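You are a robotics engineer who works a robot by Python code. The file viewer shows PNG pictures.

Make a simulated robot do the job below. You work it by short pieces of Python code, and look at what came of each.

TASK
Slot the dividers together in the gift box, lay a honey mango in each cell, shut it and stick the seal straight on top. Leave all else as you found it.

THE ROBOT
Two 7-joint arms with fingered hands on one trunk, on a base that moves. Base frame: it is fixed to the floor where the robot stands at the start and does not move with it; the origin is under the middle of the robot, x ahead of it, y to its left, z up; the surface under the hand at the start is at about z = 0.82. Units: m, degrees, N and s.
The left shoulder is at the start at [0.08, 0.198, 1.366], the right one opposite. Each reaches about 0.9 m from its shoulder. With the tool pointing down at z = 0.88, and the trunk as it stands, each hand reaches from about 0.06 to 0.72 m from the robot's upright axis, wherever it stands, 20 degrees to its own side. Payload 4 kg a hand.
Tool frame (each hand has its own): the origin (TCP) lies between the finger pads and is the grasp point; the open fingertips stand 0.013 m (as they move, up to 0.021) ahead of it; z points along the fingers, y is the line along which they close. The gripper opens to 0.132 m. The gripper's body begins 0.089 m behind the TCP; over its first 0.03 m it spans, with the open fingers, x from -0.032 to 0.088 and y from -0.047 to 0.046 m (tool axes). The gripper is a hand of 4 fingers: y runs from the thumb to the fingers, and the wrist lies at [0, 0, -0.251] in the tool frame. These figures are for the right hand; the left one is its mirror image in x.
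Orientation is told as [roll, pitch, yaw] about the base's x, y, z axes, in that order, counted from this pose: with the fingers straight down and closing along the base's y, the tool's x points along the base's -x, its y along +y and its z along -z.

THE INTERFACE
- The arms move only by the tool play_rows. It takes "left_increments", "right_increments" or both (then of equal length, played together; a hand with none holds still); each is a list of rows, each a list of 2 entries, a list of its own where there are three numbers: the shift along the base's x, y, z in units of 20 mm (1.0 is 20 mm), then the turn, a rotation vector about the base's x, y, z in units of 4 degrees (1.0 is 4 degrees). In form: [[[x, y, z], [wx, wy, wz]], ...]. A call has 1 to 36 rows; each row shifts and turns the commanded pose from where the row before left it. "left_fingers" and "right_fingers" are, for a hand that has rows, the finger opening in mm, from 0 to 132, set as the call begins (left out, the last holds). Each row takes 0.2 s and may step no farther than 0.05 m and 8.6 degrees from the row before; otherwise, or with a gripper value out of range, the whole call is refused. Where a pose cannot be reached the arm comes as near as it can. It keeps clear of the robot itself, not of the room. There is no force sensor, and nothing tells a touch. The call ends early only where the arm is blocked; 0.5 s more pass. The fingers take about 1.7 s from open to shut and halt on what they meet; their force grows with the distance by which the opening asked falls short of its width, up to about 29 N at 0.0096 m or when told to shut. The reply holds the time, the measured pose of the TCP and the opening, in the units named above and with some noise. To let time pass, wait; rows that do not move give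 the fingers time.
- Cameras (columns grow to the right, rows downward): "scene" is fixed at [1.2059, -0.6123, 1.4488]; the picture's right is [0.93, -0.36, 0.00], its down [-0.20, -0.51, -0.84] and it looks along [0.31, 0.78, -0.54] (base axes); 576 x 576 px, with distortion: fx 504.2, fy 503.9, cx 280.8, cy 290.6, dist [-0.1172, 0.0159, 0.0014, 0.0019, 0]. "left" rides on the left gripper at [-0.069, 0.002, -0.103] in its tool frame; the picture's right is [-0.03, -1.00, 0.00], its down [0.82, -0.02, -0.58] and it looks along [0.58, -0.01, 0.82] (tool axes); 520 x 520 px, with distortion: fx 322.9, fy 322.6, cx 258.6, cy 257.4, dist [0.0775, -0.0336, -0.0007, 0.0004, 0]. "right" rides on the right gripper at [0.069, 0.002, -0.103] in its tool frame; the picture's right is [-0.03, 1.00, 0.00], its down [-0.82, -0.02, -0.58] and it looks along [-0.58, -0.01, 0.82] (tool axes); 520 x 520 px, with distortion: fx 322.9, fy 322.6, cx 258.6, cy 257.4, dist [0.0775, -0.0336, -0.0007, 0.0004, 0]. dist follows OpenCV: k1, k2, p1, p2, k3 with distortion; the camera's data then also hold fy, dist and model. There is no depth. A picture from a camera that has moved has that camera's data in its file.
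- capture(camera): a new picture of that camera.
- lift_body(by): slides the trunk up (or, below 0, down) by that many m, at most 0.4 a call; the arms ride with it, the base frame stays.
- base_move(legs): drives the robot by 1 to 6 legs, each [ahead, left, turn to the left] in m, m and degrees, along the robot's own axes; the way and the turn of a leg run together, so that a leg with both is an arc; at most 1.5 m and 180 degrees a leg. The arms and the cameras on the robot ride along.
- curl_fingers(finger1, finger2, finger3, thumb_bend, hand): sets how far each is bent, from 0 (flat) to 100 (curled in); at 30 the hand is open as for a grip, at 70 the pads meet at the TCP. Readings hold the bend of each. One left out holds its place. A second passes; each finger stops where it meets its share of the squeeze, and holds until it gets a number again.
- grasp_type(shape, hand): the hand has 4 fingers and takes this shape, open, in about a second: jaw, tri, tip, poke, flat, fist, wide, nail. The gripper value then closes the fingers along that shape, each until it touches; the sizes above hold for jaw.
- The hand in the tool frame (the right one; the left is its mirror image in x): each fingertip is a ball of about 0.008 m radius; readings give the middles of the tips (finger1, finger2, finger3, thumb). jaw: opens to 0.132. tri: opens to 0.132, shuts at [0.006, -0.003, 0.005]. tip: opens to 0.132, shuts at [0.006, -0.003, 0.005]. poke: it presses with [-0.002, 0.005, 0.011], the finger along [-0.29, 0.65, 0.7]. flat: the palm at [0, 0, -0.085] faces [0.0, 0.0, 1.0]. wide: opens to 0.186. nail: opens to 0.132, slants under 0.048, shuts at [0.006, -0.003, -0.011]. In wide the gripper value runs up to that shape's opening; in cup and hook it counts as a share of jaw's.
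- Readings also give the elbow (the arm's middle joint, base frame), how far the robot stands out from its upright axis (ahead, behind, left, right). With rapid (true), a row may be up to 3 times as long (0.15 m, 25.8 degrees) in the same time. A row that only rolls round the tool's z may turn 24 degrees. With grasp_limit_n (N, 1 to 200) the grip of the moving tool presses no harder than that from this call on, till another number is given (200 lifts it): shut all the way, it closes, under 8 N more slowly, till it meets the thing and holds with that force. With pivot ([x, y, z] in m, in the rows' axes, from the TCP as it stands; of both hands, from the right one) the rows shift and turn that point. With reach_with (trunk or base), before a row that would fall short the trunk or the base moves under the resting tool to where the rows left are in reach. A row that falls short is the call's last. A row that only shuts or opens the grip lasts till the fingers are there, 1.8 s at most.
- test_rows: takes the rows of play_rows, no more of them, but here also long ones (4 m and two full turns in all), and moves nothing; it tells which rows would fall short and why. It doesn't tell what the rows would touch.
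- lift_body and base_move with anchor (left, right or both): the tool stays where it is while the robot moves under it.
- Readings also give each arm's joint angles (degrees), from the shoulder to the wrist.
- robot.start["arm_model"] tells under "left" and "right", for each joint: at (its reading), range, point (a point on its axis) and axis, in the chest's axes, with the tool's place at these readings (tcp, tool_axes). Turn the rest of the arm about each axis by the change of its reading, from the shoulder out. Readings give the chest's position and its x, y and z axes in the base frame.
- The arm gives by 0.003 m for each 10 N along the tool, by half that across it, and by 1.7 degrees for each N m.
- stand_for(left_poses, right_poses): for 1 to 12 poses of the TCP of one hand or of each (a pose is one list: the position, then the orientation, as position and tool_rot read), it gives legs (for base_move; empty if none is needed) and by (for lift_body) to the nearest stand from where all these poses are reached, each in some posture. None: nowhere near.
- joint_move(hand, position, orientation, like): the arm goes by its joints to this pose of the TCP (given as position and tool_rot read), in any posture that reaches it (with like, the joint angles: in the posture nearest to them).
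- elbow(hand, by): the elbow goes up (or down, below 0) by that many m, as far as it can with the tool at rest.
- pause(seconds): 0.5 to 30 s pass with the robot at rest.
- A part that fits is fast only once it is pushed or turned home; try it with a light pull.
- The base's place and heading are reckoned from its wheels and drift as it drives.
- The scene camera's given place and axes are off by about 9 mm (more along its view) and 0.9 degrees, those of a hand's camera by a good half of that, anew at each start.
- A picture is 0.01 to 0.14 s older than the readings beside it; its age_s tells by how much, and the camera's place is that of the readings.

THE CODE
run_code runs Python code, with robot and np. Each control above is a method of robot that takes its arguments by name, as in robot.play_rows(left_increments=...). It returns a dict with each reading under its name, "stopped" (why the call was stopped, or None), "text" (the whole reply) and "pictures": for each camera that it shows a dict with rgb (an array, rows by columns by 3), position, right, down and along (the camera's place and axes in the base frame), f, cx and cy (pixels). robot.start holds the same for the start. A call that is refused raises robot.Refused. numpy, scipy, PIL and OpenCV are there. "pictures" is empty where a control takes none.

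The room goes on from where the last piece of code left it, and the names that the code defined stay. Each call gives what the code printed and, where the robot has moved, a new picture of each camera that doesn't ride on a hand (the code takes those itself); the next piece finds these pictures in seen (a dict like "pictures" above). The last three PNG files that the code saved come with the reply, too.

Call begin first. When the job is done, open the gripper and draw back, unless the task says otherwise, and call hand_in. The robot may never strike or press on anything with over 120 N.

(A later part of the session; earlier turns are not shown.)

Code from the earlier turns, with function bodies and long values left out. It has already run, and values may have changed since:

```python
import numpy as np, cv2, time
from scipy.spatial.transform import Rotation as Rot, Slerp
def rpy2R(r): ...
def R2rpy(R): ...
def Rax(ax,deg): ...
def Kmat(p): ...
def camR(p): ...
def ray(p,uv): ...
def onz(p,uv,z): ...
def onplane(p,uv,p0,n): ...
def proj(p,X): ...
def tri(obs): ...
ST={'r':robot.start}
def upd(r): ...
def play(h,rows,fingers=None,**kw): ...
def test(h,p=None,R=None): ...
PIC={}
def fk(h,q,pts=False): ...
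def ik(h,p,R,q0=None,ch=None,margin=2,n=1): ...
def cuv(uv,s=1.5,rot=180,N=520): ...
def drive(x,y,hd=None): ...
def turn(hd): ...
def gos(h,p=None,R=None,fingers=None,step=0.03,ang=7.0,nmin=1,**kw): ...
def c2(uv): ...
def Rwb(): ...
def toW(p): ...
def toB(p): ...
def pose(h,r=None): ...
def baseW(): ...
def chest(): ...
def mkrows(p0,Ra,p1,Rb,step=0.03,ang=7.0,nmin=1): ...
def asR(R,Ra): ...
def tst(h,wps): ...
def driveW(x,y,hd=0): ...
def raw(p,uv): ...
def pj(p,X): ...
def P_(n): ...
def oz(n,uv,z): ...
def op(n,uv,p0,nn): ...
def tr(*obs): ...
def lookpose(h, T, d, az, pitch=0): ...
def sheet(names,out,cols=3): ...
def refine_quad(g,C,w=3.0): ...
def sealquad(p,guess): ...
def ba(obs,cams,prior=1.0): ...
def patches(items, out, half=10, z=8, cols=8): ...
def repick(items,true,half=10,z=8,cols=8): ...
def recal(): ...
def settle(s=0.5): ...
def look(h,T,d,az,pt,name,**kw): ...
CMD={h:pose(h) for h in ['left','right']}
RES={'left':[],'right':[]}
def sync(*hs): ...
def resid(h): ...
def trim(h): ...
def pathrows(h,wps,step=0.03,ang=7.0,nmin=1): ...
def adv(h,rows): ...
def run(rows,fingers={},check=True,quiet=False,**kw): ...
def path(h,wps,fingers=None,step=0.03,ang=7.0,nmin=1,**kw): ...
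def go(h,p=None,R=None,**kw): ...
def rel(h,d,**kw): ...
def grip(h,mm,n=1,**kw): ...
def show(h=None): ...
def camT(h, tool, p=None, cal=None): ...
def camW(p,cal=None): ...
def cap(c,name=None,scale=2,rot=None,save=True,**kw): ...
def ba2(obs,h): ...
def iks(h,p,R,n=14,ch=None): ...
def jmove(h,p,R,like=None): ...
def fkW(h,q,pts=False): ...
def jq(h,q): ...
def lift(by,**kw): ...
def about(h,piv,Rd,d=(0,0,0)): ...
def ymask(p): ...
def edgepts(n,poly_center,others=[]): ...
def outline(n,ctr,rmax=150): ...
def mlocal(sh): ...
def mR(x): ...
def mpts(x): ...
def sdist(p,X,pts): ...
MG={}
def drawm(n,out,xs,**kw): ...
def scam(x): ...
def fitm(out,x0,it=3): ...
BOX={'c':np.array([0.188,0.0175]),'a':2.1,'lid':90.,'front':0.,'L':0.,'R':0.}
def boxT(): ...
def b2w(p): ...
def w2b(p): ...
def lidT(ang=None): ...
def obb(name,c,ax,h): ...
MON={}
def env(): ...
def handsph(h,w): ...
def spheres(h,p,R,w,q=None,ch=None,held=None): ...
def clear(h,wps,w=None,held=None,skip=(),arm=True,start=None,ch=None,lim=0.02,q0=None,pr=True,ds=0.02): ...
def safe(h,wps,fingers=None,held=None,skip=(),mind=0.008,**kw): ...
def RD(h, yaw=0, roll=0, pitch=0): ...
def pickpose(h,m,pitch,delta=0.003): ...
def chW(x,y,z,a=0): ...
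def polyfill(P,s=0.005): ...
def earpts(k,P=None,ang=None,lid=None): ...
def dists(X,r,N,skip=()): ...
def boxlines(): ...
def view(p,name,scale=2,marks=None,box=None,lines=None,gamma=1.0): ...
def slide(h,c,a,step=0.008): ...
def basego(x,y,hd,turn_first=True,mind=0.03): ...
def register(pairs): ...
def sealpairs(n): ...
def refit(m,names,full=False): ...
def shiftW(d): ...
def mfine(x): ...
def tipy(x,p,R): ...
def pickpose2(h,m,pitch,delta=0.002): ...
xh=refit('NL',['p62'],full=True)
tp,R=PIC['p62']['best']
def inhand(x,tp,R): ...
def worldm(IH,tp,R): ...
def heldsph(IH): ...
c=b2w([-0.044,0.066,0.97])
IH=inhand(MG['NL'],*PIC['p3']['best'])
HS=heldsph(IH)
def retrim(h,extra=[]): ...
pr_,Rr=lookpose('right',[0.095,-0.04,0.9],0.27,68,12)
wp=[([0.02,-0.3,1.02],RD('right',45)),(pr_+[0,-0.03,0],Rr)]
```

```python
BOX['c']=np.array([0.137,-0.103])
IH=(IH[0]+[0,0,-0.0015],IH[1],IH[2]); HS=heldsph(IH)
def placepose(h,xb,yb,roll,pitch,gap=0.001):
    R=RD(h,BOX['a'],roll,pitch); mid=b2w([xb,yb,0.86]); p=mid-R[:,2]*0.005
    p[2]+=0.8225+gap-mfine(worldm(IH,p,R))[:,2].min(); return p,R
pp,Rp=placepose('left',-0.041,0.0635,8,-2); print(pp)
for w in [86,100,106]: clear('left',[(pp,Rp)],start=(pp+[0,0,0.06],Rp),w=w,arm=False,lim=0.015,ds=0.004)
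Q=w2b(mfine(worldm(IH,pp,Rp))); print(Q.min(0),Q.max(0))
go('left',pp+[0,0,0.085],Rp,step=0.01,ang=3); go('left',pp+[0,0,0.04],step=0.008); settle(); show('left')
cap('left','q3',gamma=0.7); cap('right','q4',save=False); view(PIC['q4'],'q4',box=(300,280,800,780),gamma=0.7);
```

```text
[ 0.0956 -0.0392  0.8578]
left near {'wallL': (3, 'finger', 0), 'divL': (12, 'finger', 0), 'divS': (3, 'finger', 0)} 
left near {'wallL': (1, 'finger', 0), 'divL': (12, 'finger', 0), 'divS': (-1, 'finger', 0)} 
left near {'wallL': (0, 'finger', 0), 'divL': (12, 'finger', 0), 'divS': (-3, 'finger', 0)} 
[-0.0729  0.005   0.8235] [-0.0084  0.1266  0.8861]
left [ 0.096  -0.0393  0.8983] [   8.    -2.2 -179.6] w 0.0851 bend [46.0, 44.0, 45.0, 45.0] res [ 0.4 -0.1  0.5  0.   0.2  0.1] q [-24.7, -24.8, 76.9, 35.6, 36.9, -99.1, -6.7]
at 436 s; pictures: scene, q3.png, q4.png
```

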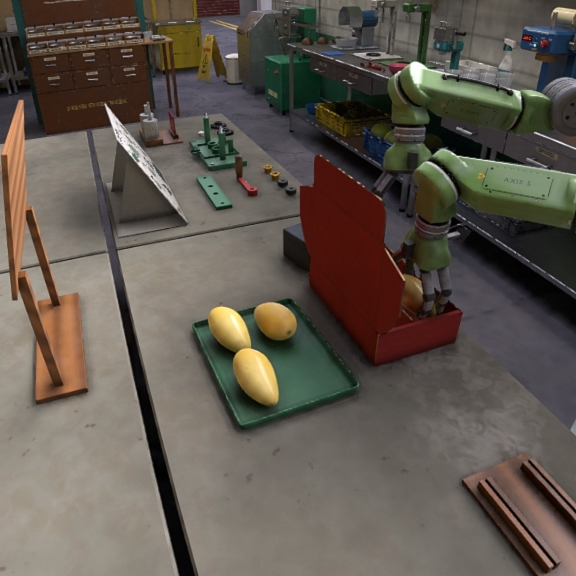

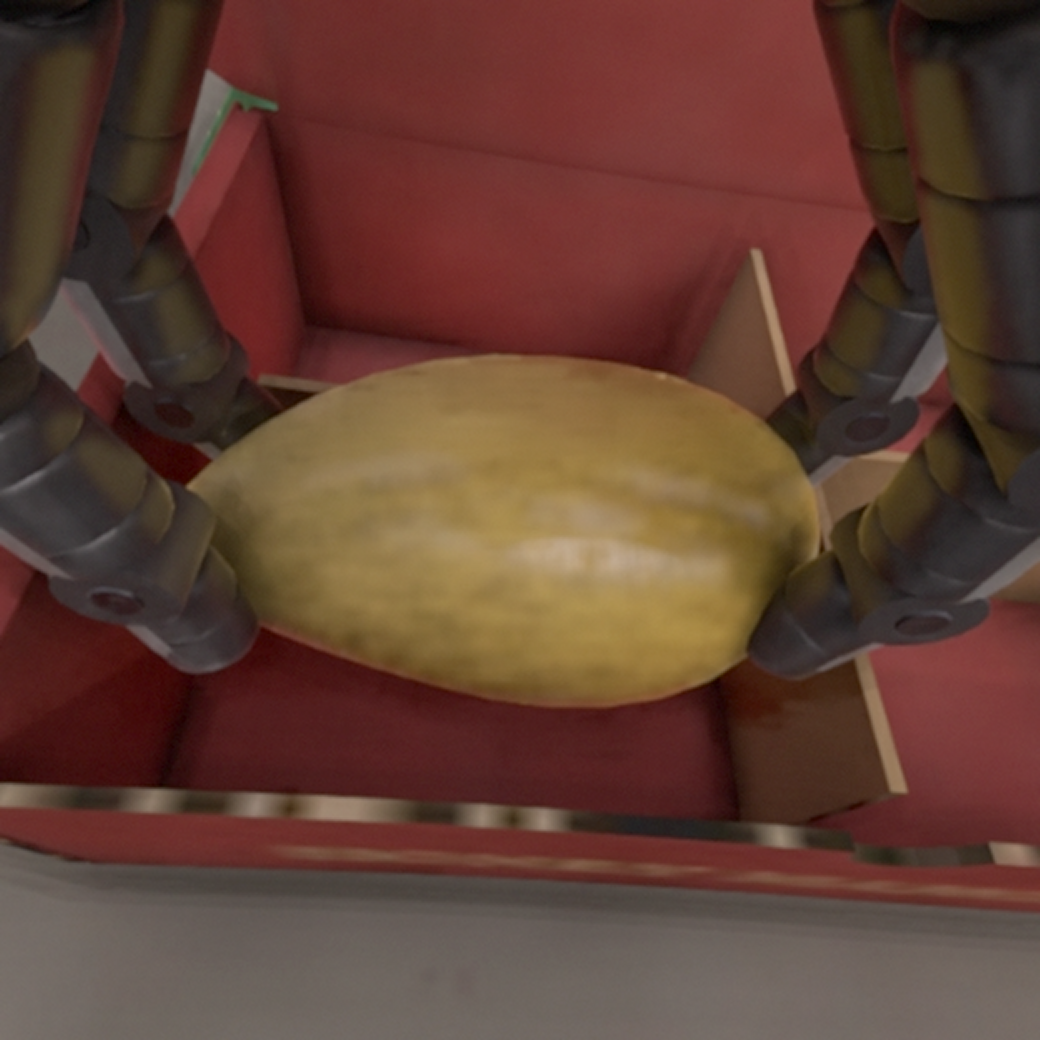

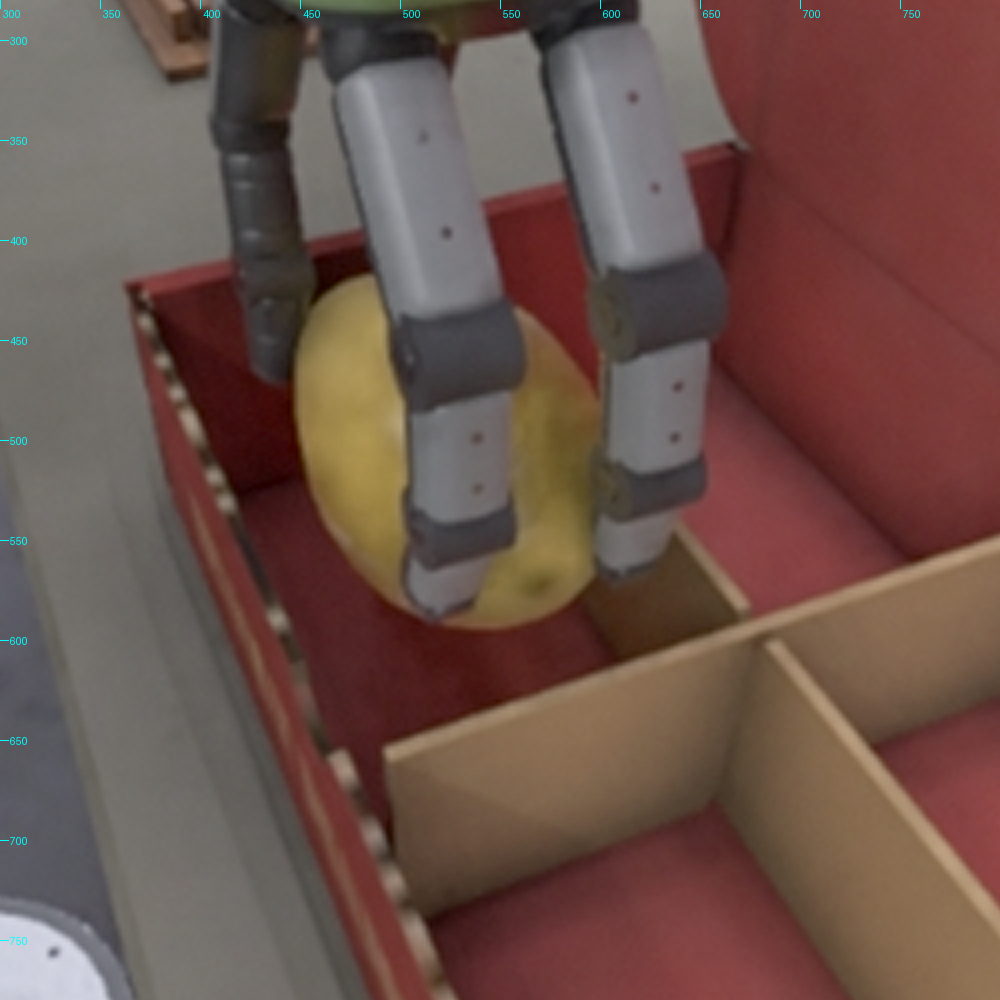

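```python
go('left',pp+[0,0,0.015],step=0.004); settle(); show('left'); cap('right','q5',save=False); cap('left','q5l',save=False)
e=resid('left')
if abs(e[2])<2.5:
    go('left',pp,step=0.003); settle(); show('left')
cap('left','q6',gamma=0.7); cap('right','q7',save=False); view(PIC['q7'],'q7',box=(300,330,800,830),gamma=0.7);
```

```text
left [ 0.0965 -0.0381  0.8718] [   8.    -2.2 -179.6] w 0.0851 bend [46.0, 44.0, 45.0, 45.0] res [ 0.9  1.  -1.   0.   0.2  0.1] q [-24.7, -22.7, 72.5, 34.6, 35.1, -94.8, -9.1]
left [ 0.0971 -0.039   0.8587] [   8.    -2.2 -179.6] w 0.085 bend [46.0, 44.0, 45.0, 45.0] res [1.5 0.2 0.9 0.  0.2 0.1] q [-24.6, -21.2, 70.1, 33.8, 34.2, -92.6, -10.2]
at 440 s; pictures: scene, q6.png, q7.png
```

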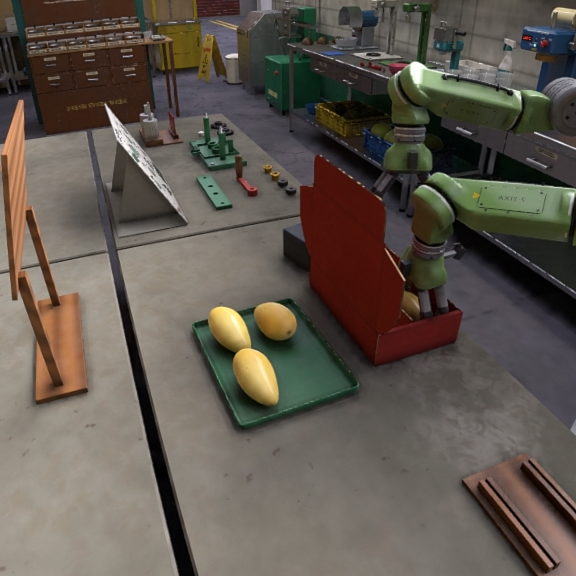

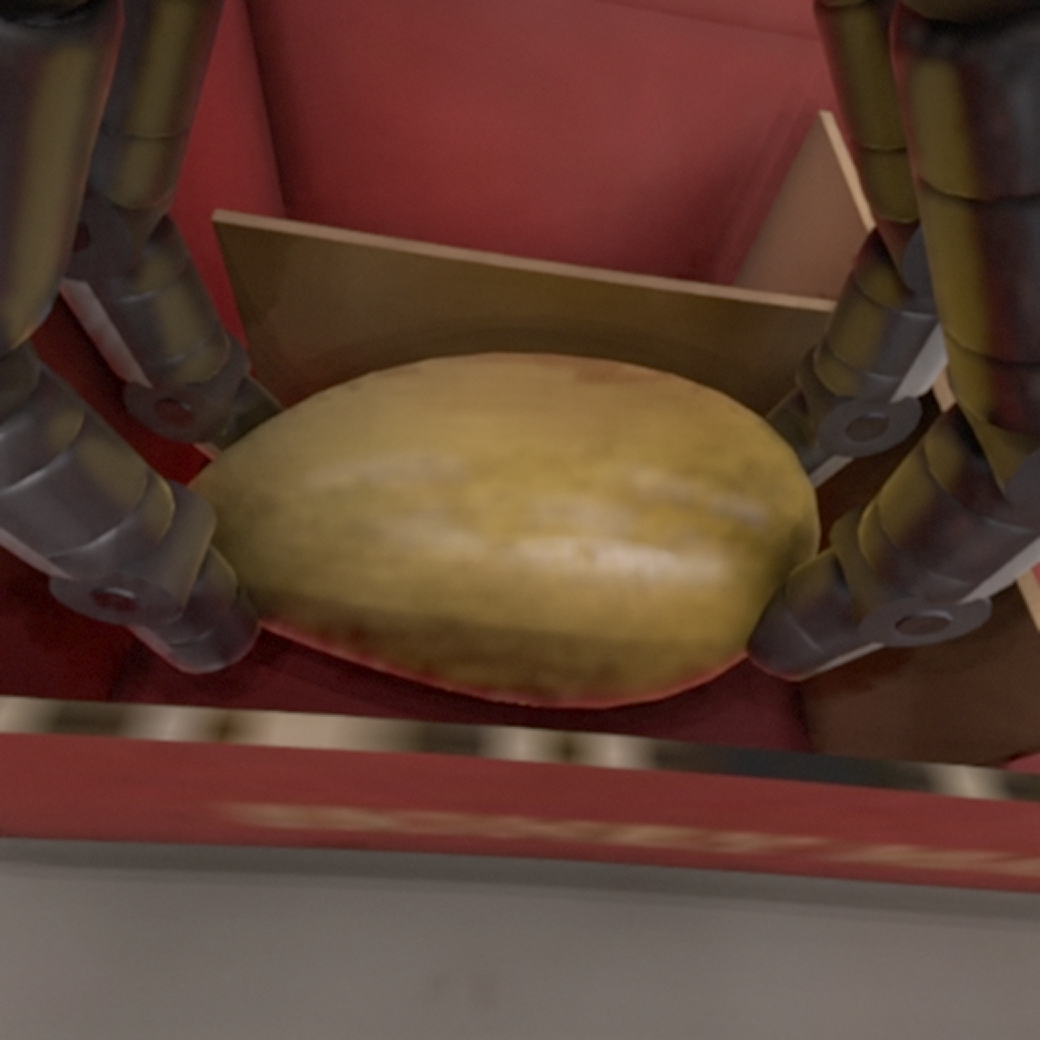

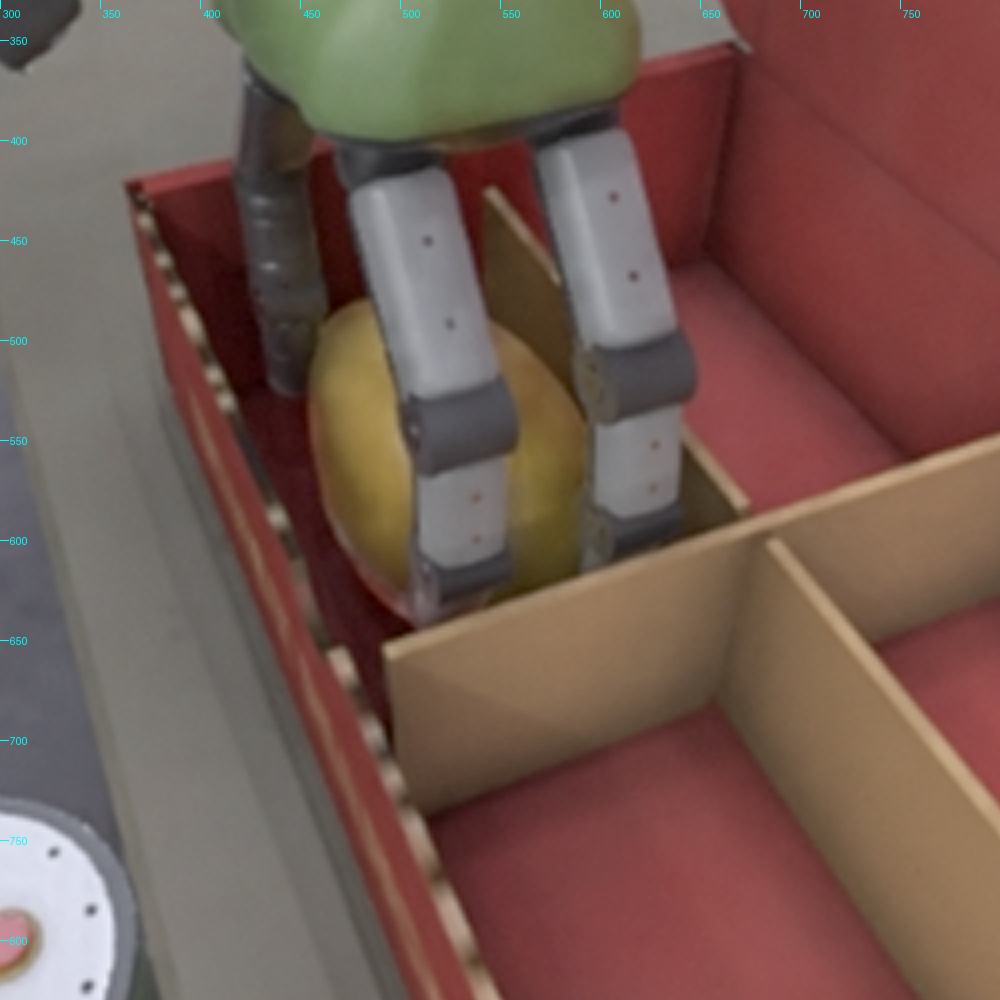

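```python
grip('left',101,n=3); settle(); show('left'); print(ST['r']['left_fingertips']); cap('left','q8',save=False)
rel('left',[0,0,0.012],step=0.003); settle(); cap('left','q9',save=False); cap('right','q10',save=False); show('left')
sheet(['q8','q9','q10'],'sheet')
```

```text
left [ 0.097  -0.0399  0.8588] [   8.1   -2.2 -179.6] w 0.0964 bend [41.0, 41.0, 40.0, 42.0] res [ 1.3 -0.7  1.  -0.1  0.2  0.1] q [-24.6, -20.8, 69.7, 33.6, 34.1, -92.2, -10.4]
[[-0.0182, 0.0564, 0.0045], [0.0174, 0.055, 0.0054], [0.0181, -0.0577, 0.0061], [-0.0175, -0.056, 0.0052]]
left [ 0.0956 -0.0394  0.8694] [   8.    -2.2 -179.6] w 0.1002 bend [40.0, 39.0, 40.0, 40.0] res [-0.  -0.2 -0.4  0.   0.2  0.1] q [-24.9, -22.1, 72.0, 34.2, 34.9, -94.3, -9.1]
at 445 s; pictures: scene, sheet.png
```

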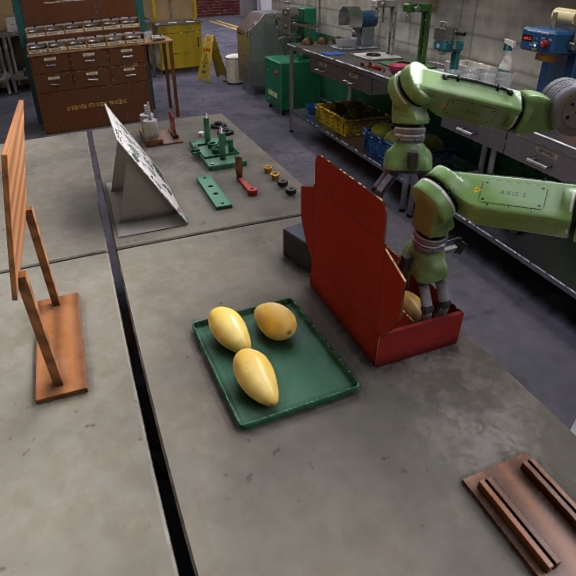

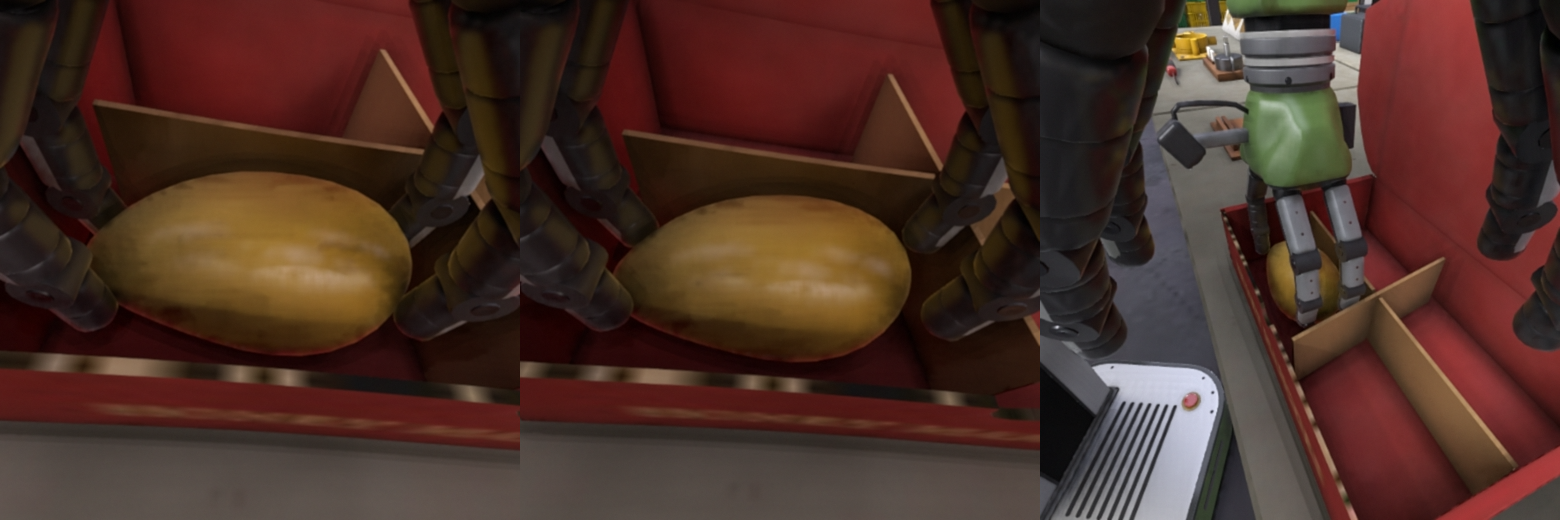

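```python
rel('left',[0,0,0.04],step=0.006); go('left',[0.105,-0.03,0.955],RD('left',0.5,3,-2),fingers=120); settle()
cap('left','q11',lines=boxlines(),gamma=0.7); cap('right','q12',lines=boxlines(),gamma=0.7); show()
```

```text
left [ 0.104  -0.0303  0.9533] [   3.    -2.1 -179.5] w 0.1196 bend [34.0, 34.0, 33.0, 34.0] res [-1.  -0.3 -1.7  0.   0.1  0.1] q [-24.9, -23.8, 85.2, 31.3, 39.9, -111.5, 0.1]
right [ 0.0515 -0.1709  0.9966] [  0.  -12.   68.1] w 0.1315 bend [30.0, 30.0, 30.0, 30.0] res [-0.7 -0.3 -0.4 -0.   0.   0.1] q [-1.3, -28.5, 88.1, 40.2, 56.2, -125.4, -138.7]
baseW [ -0.2972   0.1689 -28.3329] trunk [-0.84, 0.0] t 448.3
at 448 s; pictures: scene, q11.png, q12.png
```

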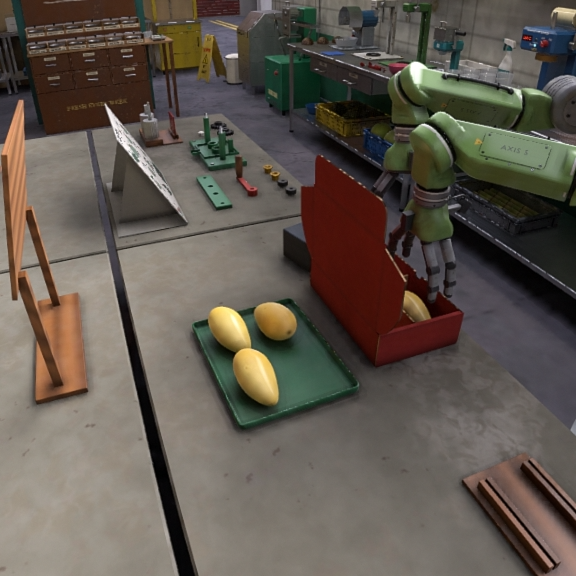

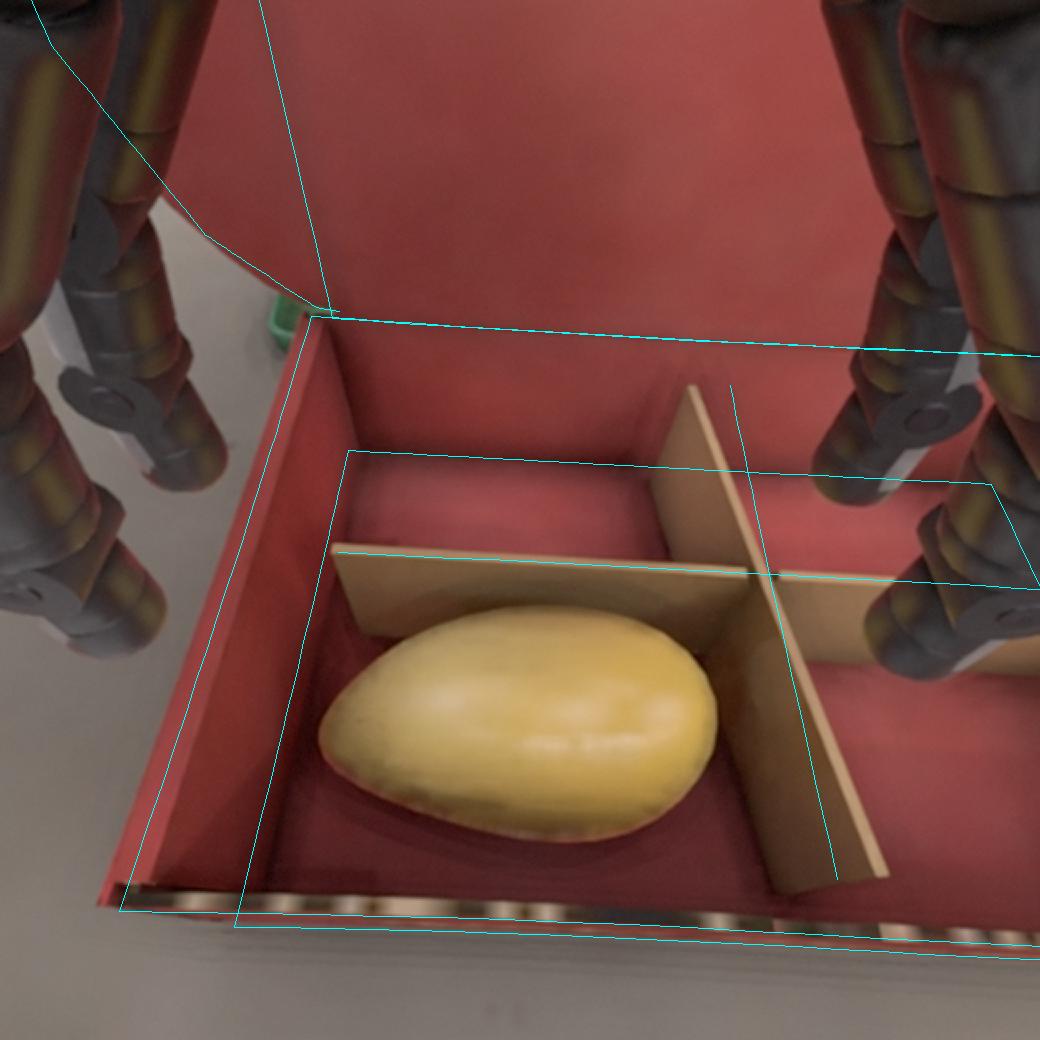

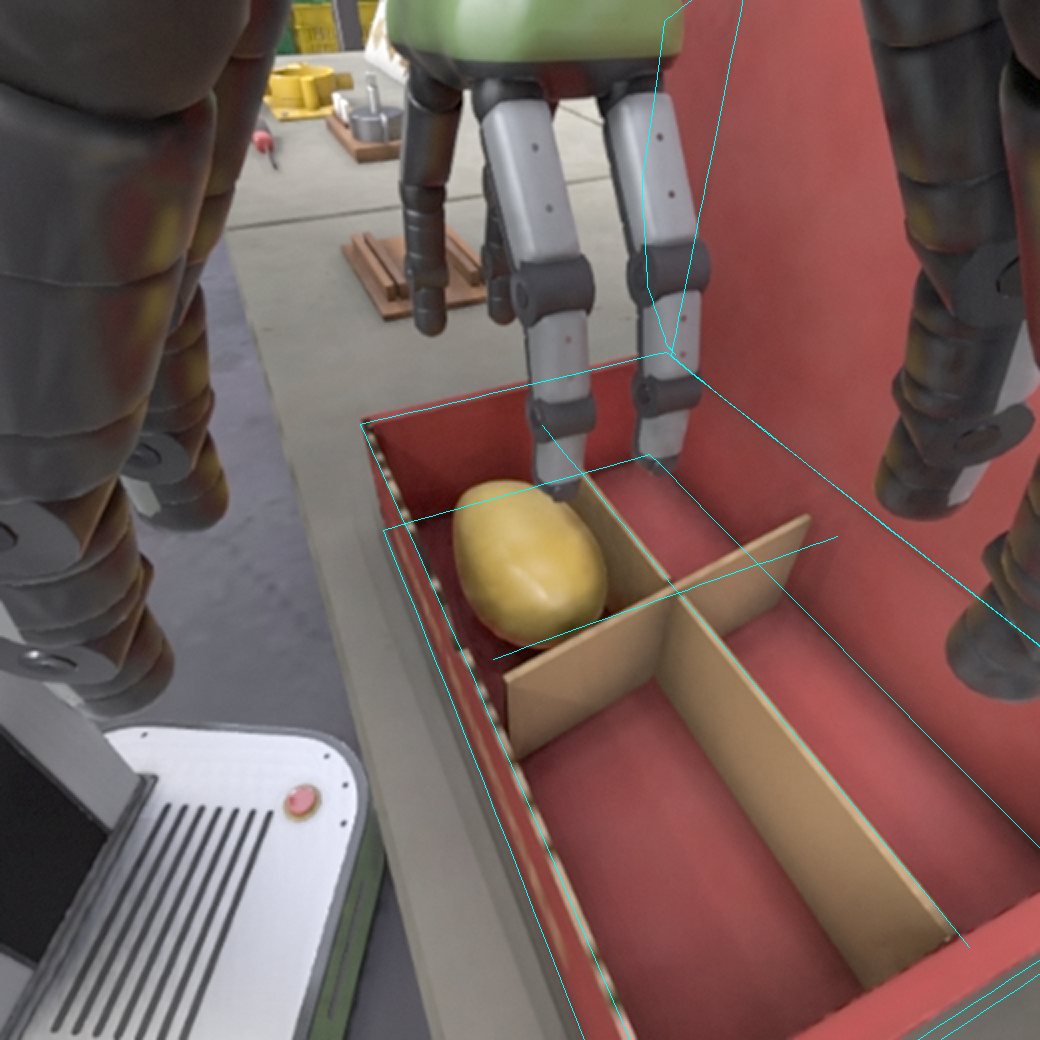

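```python
for n,uv in dict(far=(692,386),near=(882,875),cross=(763,573),Lend=(332,548),Lr=(890,578)).items(): print(n,oz('q11',uv,0.8825))
for n,uv in dict(FL=(98,905),BL=(304,314),front=(1000,940),wallin=(152,880),wallin2=(328,320)).items(): print(n,oz('q11',uv,0.894))
print([oz('q12',uv,0.8825) for uv in [(808,516),(505,678),(676,592),(950,936)]])
BOX.update(c=np.array([0.137,-0.1005]),a=0.5,cross=(0.001,-0.0065))
MG['NL']=worldm(IH,pp,Rp); MG['NL']=refit('NL',['q11','q12'],full=True); MON['NL']=mpts(MG['NL']); print(w2b(MG['NL'][:3]),MG['NL'][3:6])
Rg=RD('left',0.5-4,0,12); X0=b2w([0.001,-0.0065,0.874]); G=X0+Rax([0,0,1],-3.5)@[0.042,0,0]-Rg[:,2]*0.005
clear('left',[(G+[0,0,0.05],Rg),(G,Rg)],w=42,lim=0.02)
```

```text
far [ 0.2168 -0.0944  0.8825]
near [ 0.0586 -0.1208  0.8825]
cross [ 0.138  -0.1075  0.8825]
Lend [0.1379 0.0237 0.8825]
Lr [ 0.139  -0.146   0.8825]
FL [0.0453 0.0488 0.894 ]
BL [0.2281 0.0488 0.894 ]
front [ 0.0466 -0.136   0.894 ]
wallin [0.0498 0.0399 0.894 ]
wallin2 [0.2259 0.0399 0.894 ]
[array([ 0.2158, -0.0931,  0.8825]), array([ 0.0581, -0.1193,  0.8825]), array([ 0.1367, -0.1088,  0.8825]), array([ 0.1361, -0.2368,  0.8825])]
NL moved mm [ 3.5  3.4 -0.5] ang [ 22.8  -9.2 -87.8] shape [ 0.0606  0.0335  0.0278  0.2392 -0.029  -0.0013 -0.0002] n [40, 42]
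[-0.0371  0.0669  0.8527] [ 22.8334  -9.1768 -87.8247]
left near {'wallB': (18, 'finger', 1), 'divL': (8, 'finger', 1), 'divS': (15, 'finger', 1), 'lid': (13, 'bump', 1), 'front': (20, 'bump', 0)}
at 448 s; pictures: none, as the robot has not moved
```

```python
safe('right',[([0.04,-0.24,1.01],None)])
safe('left',[(G+[-0.005,0.005,0.05],Rg)],fingers=44); go('left',G+[0,0.006,0],step=0.008)
grip('left',10,n=4,grasp_limit_n=6); go('left',G,step=0.002); grip('left',2,n=3); settle(); cap('left','q13',gamma=0.7); show('left')
grip('left',22,n=3); rel('left',[-0.005,0,0.04],step=0.01); go('left',[0.125,-0.04,0.955],RD('left',0.5,0,0),fingers=120); settle(); cap('left','q14',lines=boxlines(),gamma=0.7);
```

```text
right near {} 
left near {'lid': (19, 'bump', 0)} 
left near {'lid': (19, 'bump', 0)} 
left [ 0.1787 -0.1107  0.8776] [ -0.3  12.1 176.5] w 0.0005 bend [70.0, 70.0, 70.0, 70.0] res [-0.2 -1.2 -1.3  0.3 -0.1  0. ] q [-30.1, 8.5, 52.3, 20.3, 15.5, -88.4, -6.9]
at 464 s; pictures: scene, q13.png, q14.png
```

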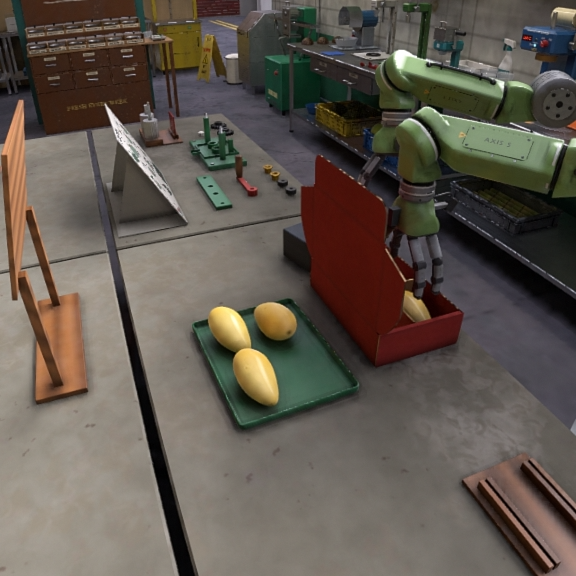

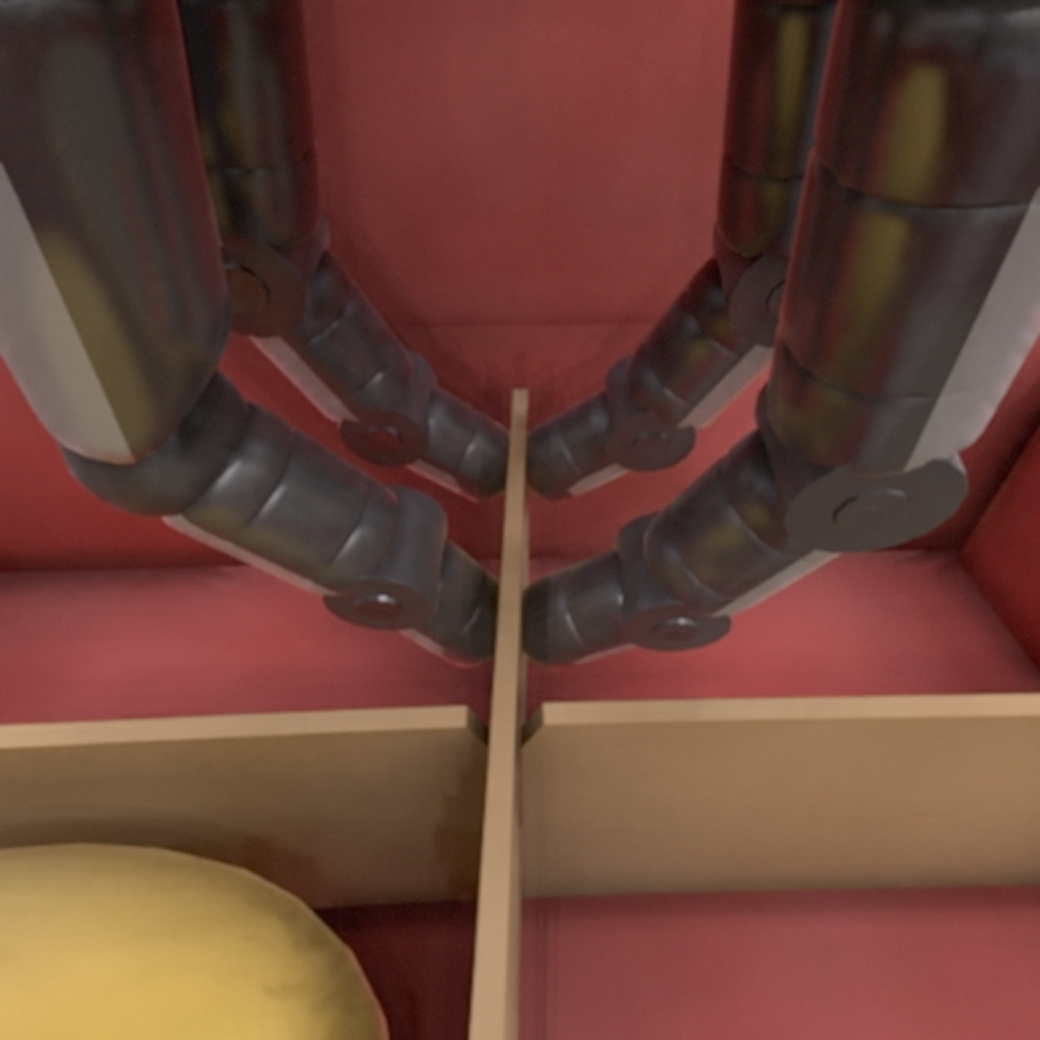

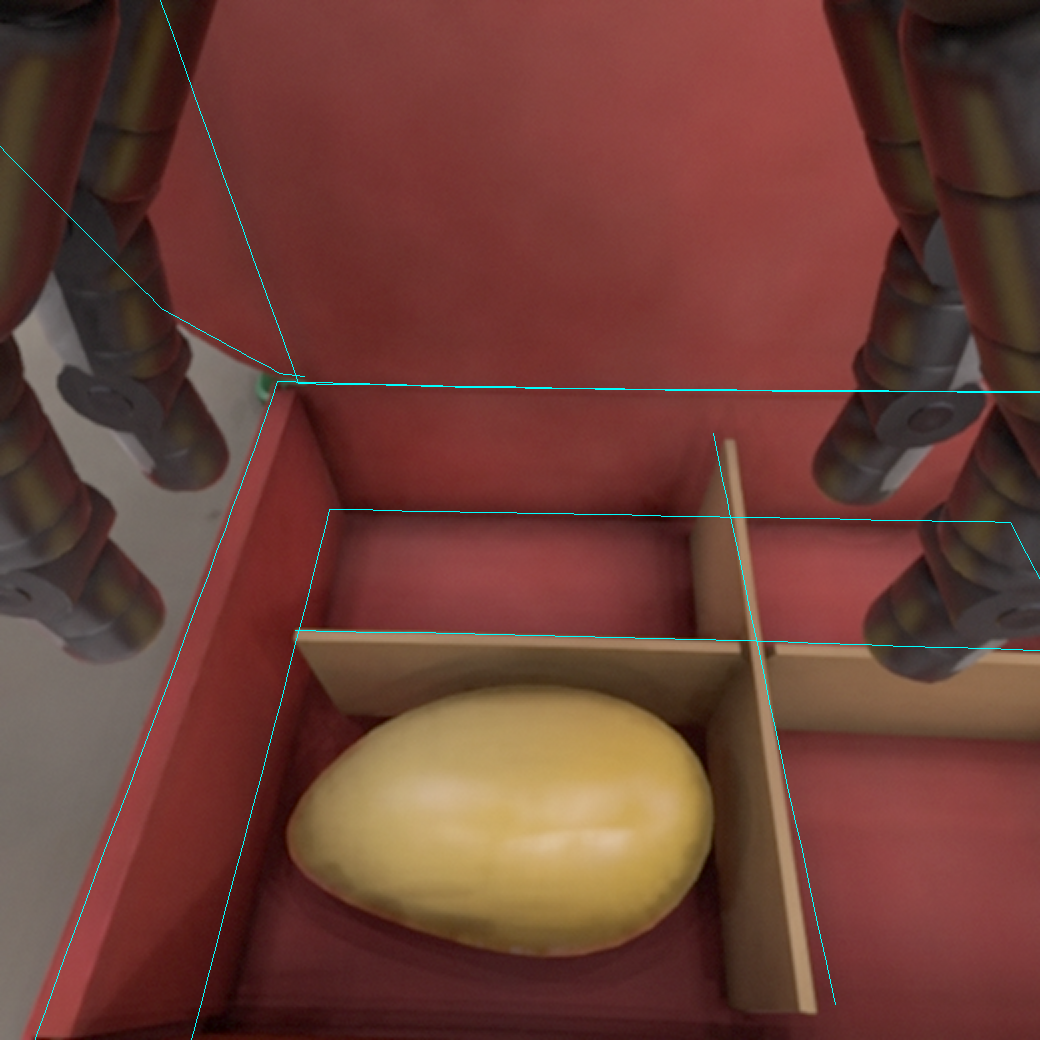

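```python
BOX['cross']=(-0.0005,-0.008)
TRL=[([0.115,0.03,0.955],RD('left',0,3,-4)),([0.135,0.12,0.955],RD('left',0,3,-11)),([0.17,0.2,0.955],RD('left',0,3,-18)),([0.26,0.21,0.955],RD('left',0,6,-15)),([0.36,0.2,0.955],RD('left',0,6,0))]
safe('right',[([0.07,-0.36,1.0],RD('right',45,0,10))])
safe('left',TRL,step=0.02)
c0,C0=chest(); print(c0)
for pitch in [4,8,12]:
  p,R=pickpose('left','FL',pitch)
  for z in [1.25,1.3,1.35,1.4]:
    print(pitch,z,end=' '); d,near,q,bad=clear('left',[(p,R)],w=120,start=(p+[0,0,0.05],R),ch=(np.r_[c0[:2],z],C0),skip=['FL','table','tray'],lim=0.04); print('     ',np.round(q))
```

```text
right near {} 
left near {} 
[-0.2911  0.1695  1.4128]
4 1.25 left near {'FR': (14, 'finger', 0), 'earL': (25, 'forearm', 0)} 
      [   4.   48.   29.   14.   38. -100.  -30.]
4 1.3 left near {'FR': (14, 'finger', 0)} 
      [  4.  52.  16.  17.  34. -93. -34.]
4 1.35 left near {'FR': (14, 'finger', 0)} 
      [  4.  68. -12.  19.  29. -78. -41.]
4 1.4 left near {'FR': (14, 'finger', 0)} IK miss 0.015
      [  4.  63. -12.  19.  25. -67. -45.]
8 1.25 left near {'lid': (40, 'forearm', 0), 'FR': (13, 'finger', 0), 'earL': (13, 'forearm', 0)} 
      [   3.   40.   36.   19.   35. -100.  -29.]
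8 1.3 left near {'front': (40, 'forearm', 0), 'FR': (13, 'finger', 0), 'earL': (28, 'forearm', 0)} 
      [  3.  43.  26.  20.  32. -92. -33.]
8 1.35 left near {'front': (40, 'forearm', 0), 'FR': (13, 'finger', 0)} 
      [  3.  49.  13.  18.  28. -81. -38.]
8 1.4 left near {'FR': (13, 'finger', 0)} IK miss 0.006
      [  3.  63. -12.  19.  23. -66. -44.]
12 1.25 left near {'lid': (31, 'forearm', 0), 'front': (33, 'forearm', 0), 'FR': (12, 'finger', 0), 'earL': (1, 'forearm', 0)} 
      [  2.  34.  40.  23.  32. -99. -28.]
12 1.3 left near {'lid': (35, 'forearm', 0), 'front': (33, 'forearm', 0), 'FR': (12, 'finger', 0), 'earL': (17, 'forearm', 0)} 
      [  2.  35.  33.  23.  29. -91. -32.]
12 1.35 left near {'front': (33, 'forearm', 0), 'FR': (12, 'finger', 0), 'earL': (34, 'forearm', 0)} 
      [  2.  40.  23.  21.  25. -81. -36.]
12 1.4 left near {'front': (33, 'forearm', 0), 'FR': (12, 'finger', 0)} 
      [  2.  54.   1.  17.  21. -67. -41.]
at 472 s; pictures: scene
```

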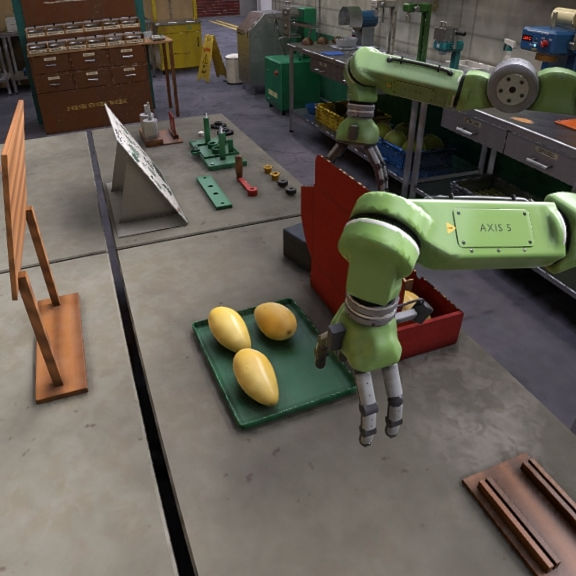

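```python
def lift(by,**kw):
    upd(robot.lift_body(by=by,**kw)); settle()
    for h in CMD: CMD[h]=(np.r_[CMD[h][0][:2],pose(h)[0][2]],CMD[h][1]); RES[h]=[resid(h)]
    show()
lift(-0.055,anchor='both')
p,R=pickpose('left','FL',10)
safe('left',[(p+[-0.02,0.06,0.09],R),(p-R[:,2]*0.05,R)],fingers=120,step=0.02); settle(); show('left')
cap('left','t1',save=False); MG['FL']=refit('FL',['t1']); MON['FL']=mpts(MG['FL']); drawm('t1','t1',[MG['FL'],MG['FR'],MG['NR']])
```

```text
left [0.3621 0.2007 0.9563] [   5.8    0.1 -179.8] w 0.1193 bend [34.0, 34.0, 34.0, 34.0] res [ 2.1  0.7  0.   0.2 -0.1  0.2] q [19.0, 6.6, 60.6, 32.9, 48.3, -122.6, -37.4]
right [ 0.0705 -0.3613  1.001 ] [  0.  -10.1  45.1] w 0.1315 bend [30.0, 30.0, 30.0, 30.0] res [ 0.5 -1.3  0.   0.1 -0.1  0.1] q [16.5, 6.5, 73.3, 21.1, 54.4, -125.4, -133.7]
baseW [ -0.2972   0.1689 -28.3329] trunk [-0.799, 0.041] t 475.2
left near {} 
left [0.4326 0.0289 0.9108] [   9.7    9.7 -173.7] w 0.1193 bend [34.0, 34.0, 34.0, 34.0] res [ 2.2  1.2 -0.6  0.1  0.2 -0.2] q [3.3, 34.8, 29.2, 23.0, 29.1, -87.3, -34.7]
FL moved mm [-1.3  1.4 -0.2] ang [ 19.4  -9.3 -83.3] shape [ 0.0602  0.0329  0.027   0.2351 -0.0341 -0.0019 -0.0013] n [57]
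at 479 s; pictures: scene, t1.png
```

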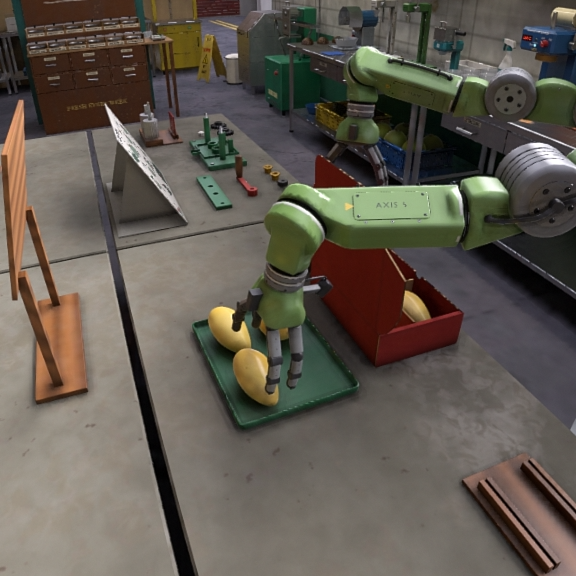

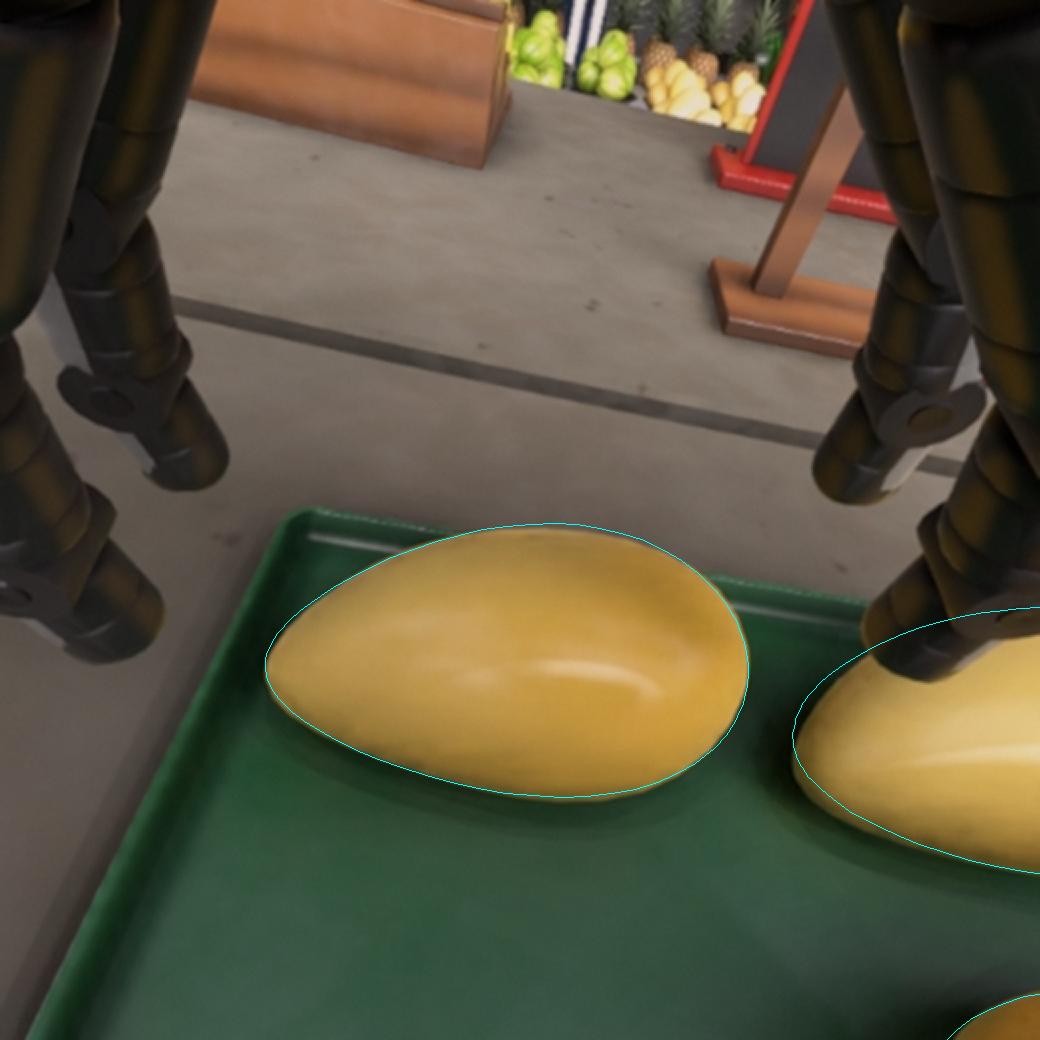

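```python
trim('left')
p,R=pickpose2('left','FL',10,0.001)
safe('left',[(p-R[:,2]*0.03,R),(p,R)],fingers=112,skip=['FL'],mind=-0.002,step=0.008); settle(); show('left')
cap('left','t2',save=False); IH=inhand(MG['FL'],*PIC['t2']['best'])
grip('left',0,grasp_limit_n=10); settle(); print(ST['r']['left_gripper_width'],ST['r']['left_fingertips']); cap('left','t3',save=False)
rel('left',[0,0,0.01],step=0.002); settle(2); print(ST['r']['left_gripper_width'],ST['r']['left_fingertips']); cap('left','t4',save=False)
sheet(['t2','t3','t4'],'sheet')
```

```text
trim left [ 2.0936  0.1824 -0.1354  0.1105 -0.0204 -0.0072] 2
tips y [ 0.0605 -0.0605  0.0605 -0.0605] adj [0.2201 0.4912 0.0976]
left near {'table': (15, 'finger', 1), 'tray': (1, 'finger', 1), 'FR': (11, 'finger', 1)} 
left near {'table': (15, 'finger', 1), 'tray': (2, 'finger', 1), 'FR': (13, 'finger', 1)} 
left [0.4407 0.0191 0.8596] [   9.3    9.9 -171.8] w 0.1106 bend [36.0, 36.0, 36.0, 37.0] res [ 0.8 -1.7 -1.3  0.1 -0.  -0.1] q [2.4, 52.6, 4.9, 16.1, 22.2, -70.8, -38.3]
0.0869 [[-0.0181, 0.0478, 0.0058], [0.0177, 0.0509, 0.0064], [0.018, -0.0524, 0.007], [-0.02, -0.0517, 0.0061]]
0.0788 [[-0.0183, 0.0425, 0.0064], [0.0179, 0.0438, 0.006], [0.0181, -0.0487, 0.0059], [-0.0198, -0.0483, 0.007]]
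at 488 s; pictures: scene, sheet.png
```

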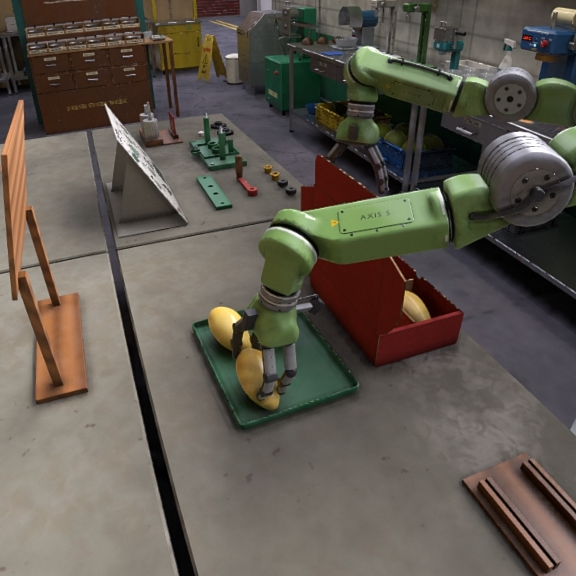

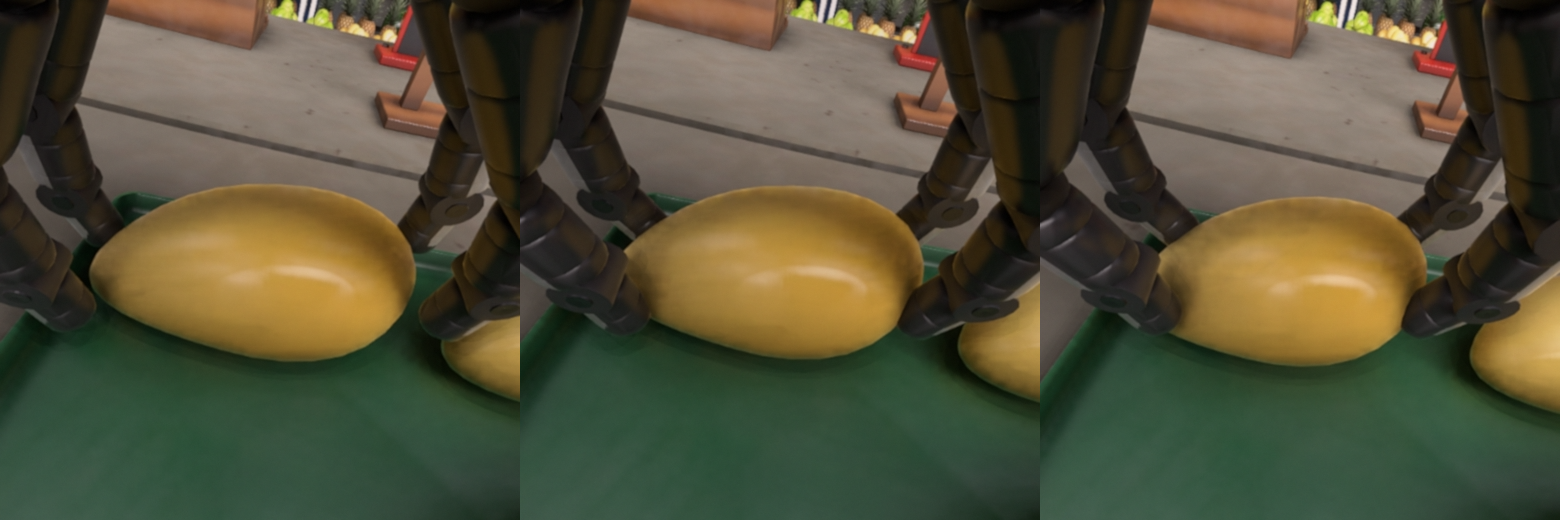

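```python
view(cap('scene'),'z1',box=(400,620,660,880))
grip('left',116,n=3); settle(); cap('left','t5',save=False)
go('left',p-R[:,2]*0.035,R,step=0.008); settle(); cap('left','t6',save=False)
MG['FL']=refit('FL',['t5','t6']); MON['FL']=mpts(MG['FL']); drawm('t5','t5',[MG['FL']]); print(MG['FL'])
```

```text
FL moved mm [1.5 3.7 0. ] ang [ 26.5  -7.4 -82.6] shape [ 0.0605  0.0332  0.0272  0.2419 -0.0232 -0.0023 -0.0014] n [46, 53]
[  0.4435   0.0264   0.8552  26.4511  -7.3872 -82.5629   0.0605   0.0332   0.0272   0.2419  -0.0232  -0.0023  -0.0014]
at 492 s; pictures: scene, z1.png, t5.png
```

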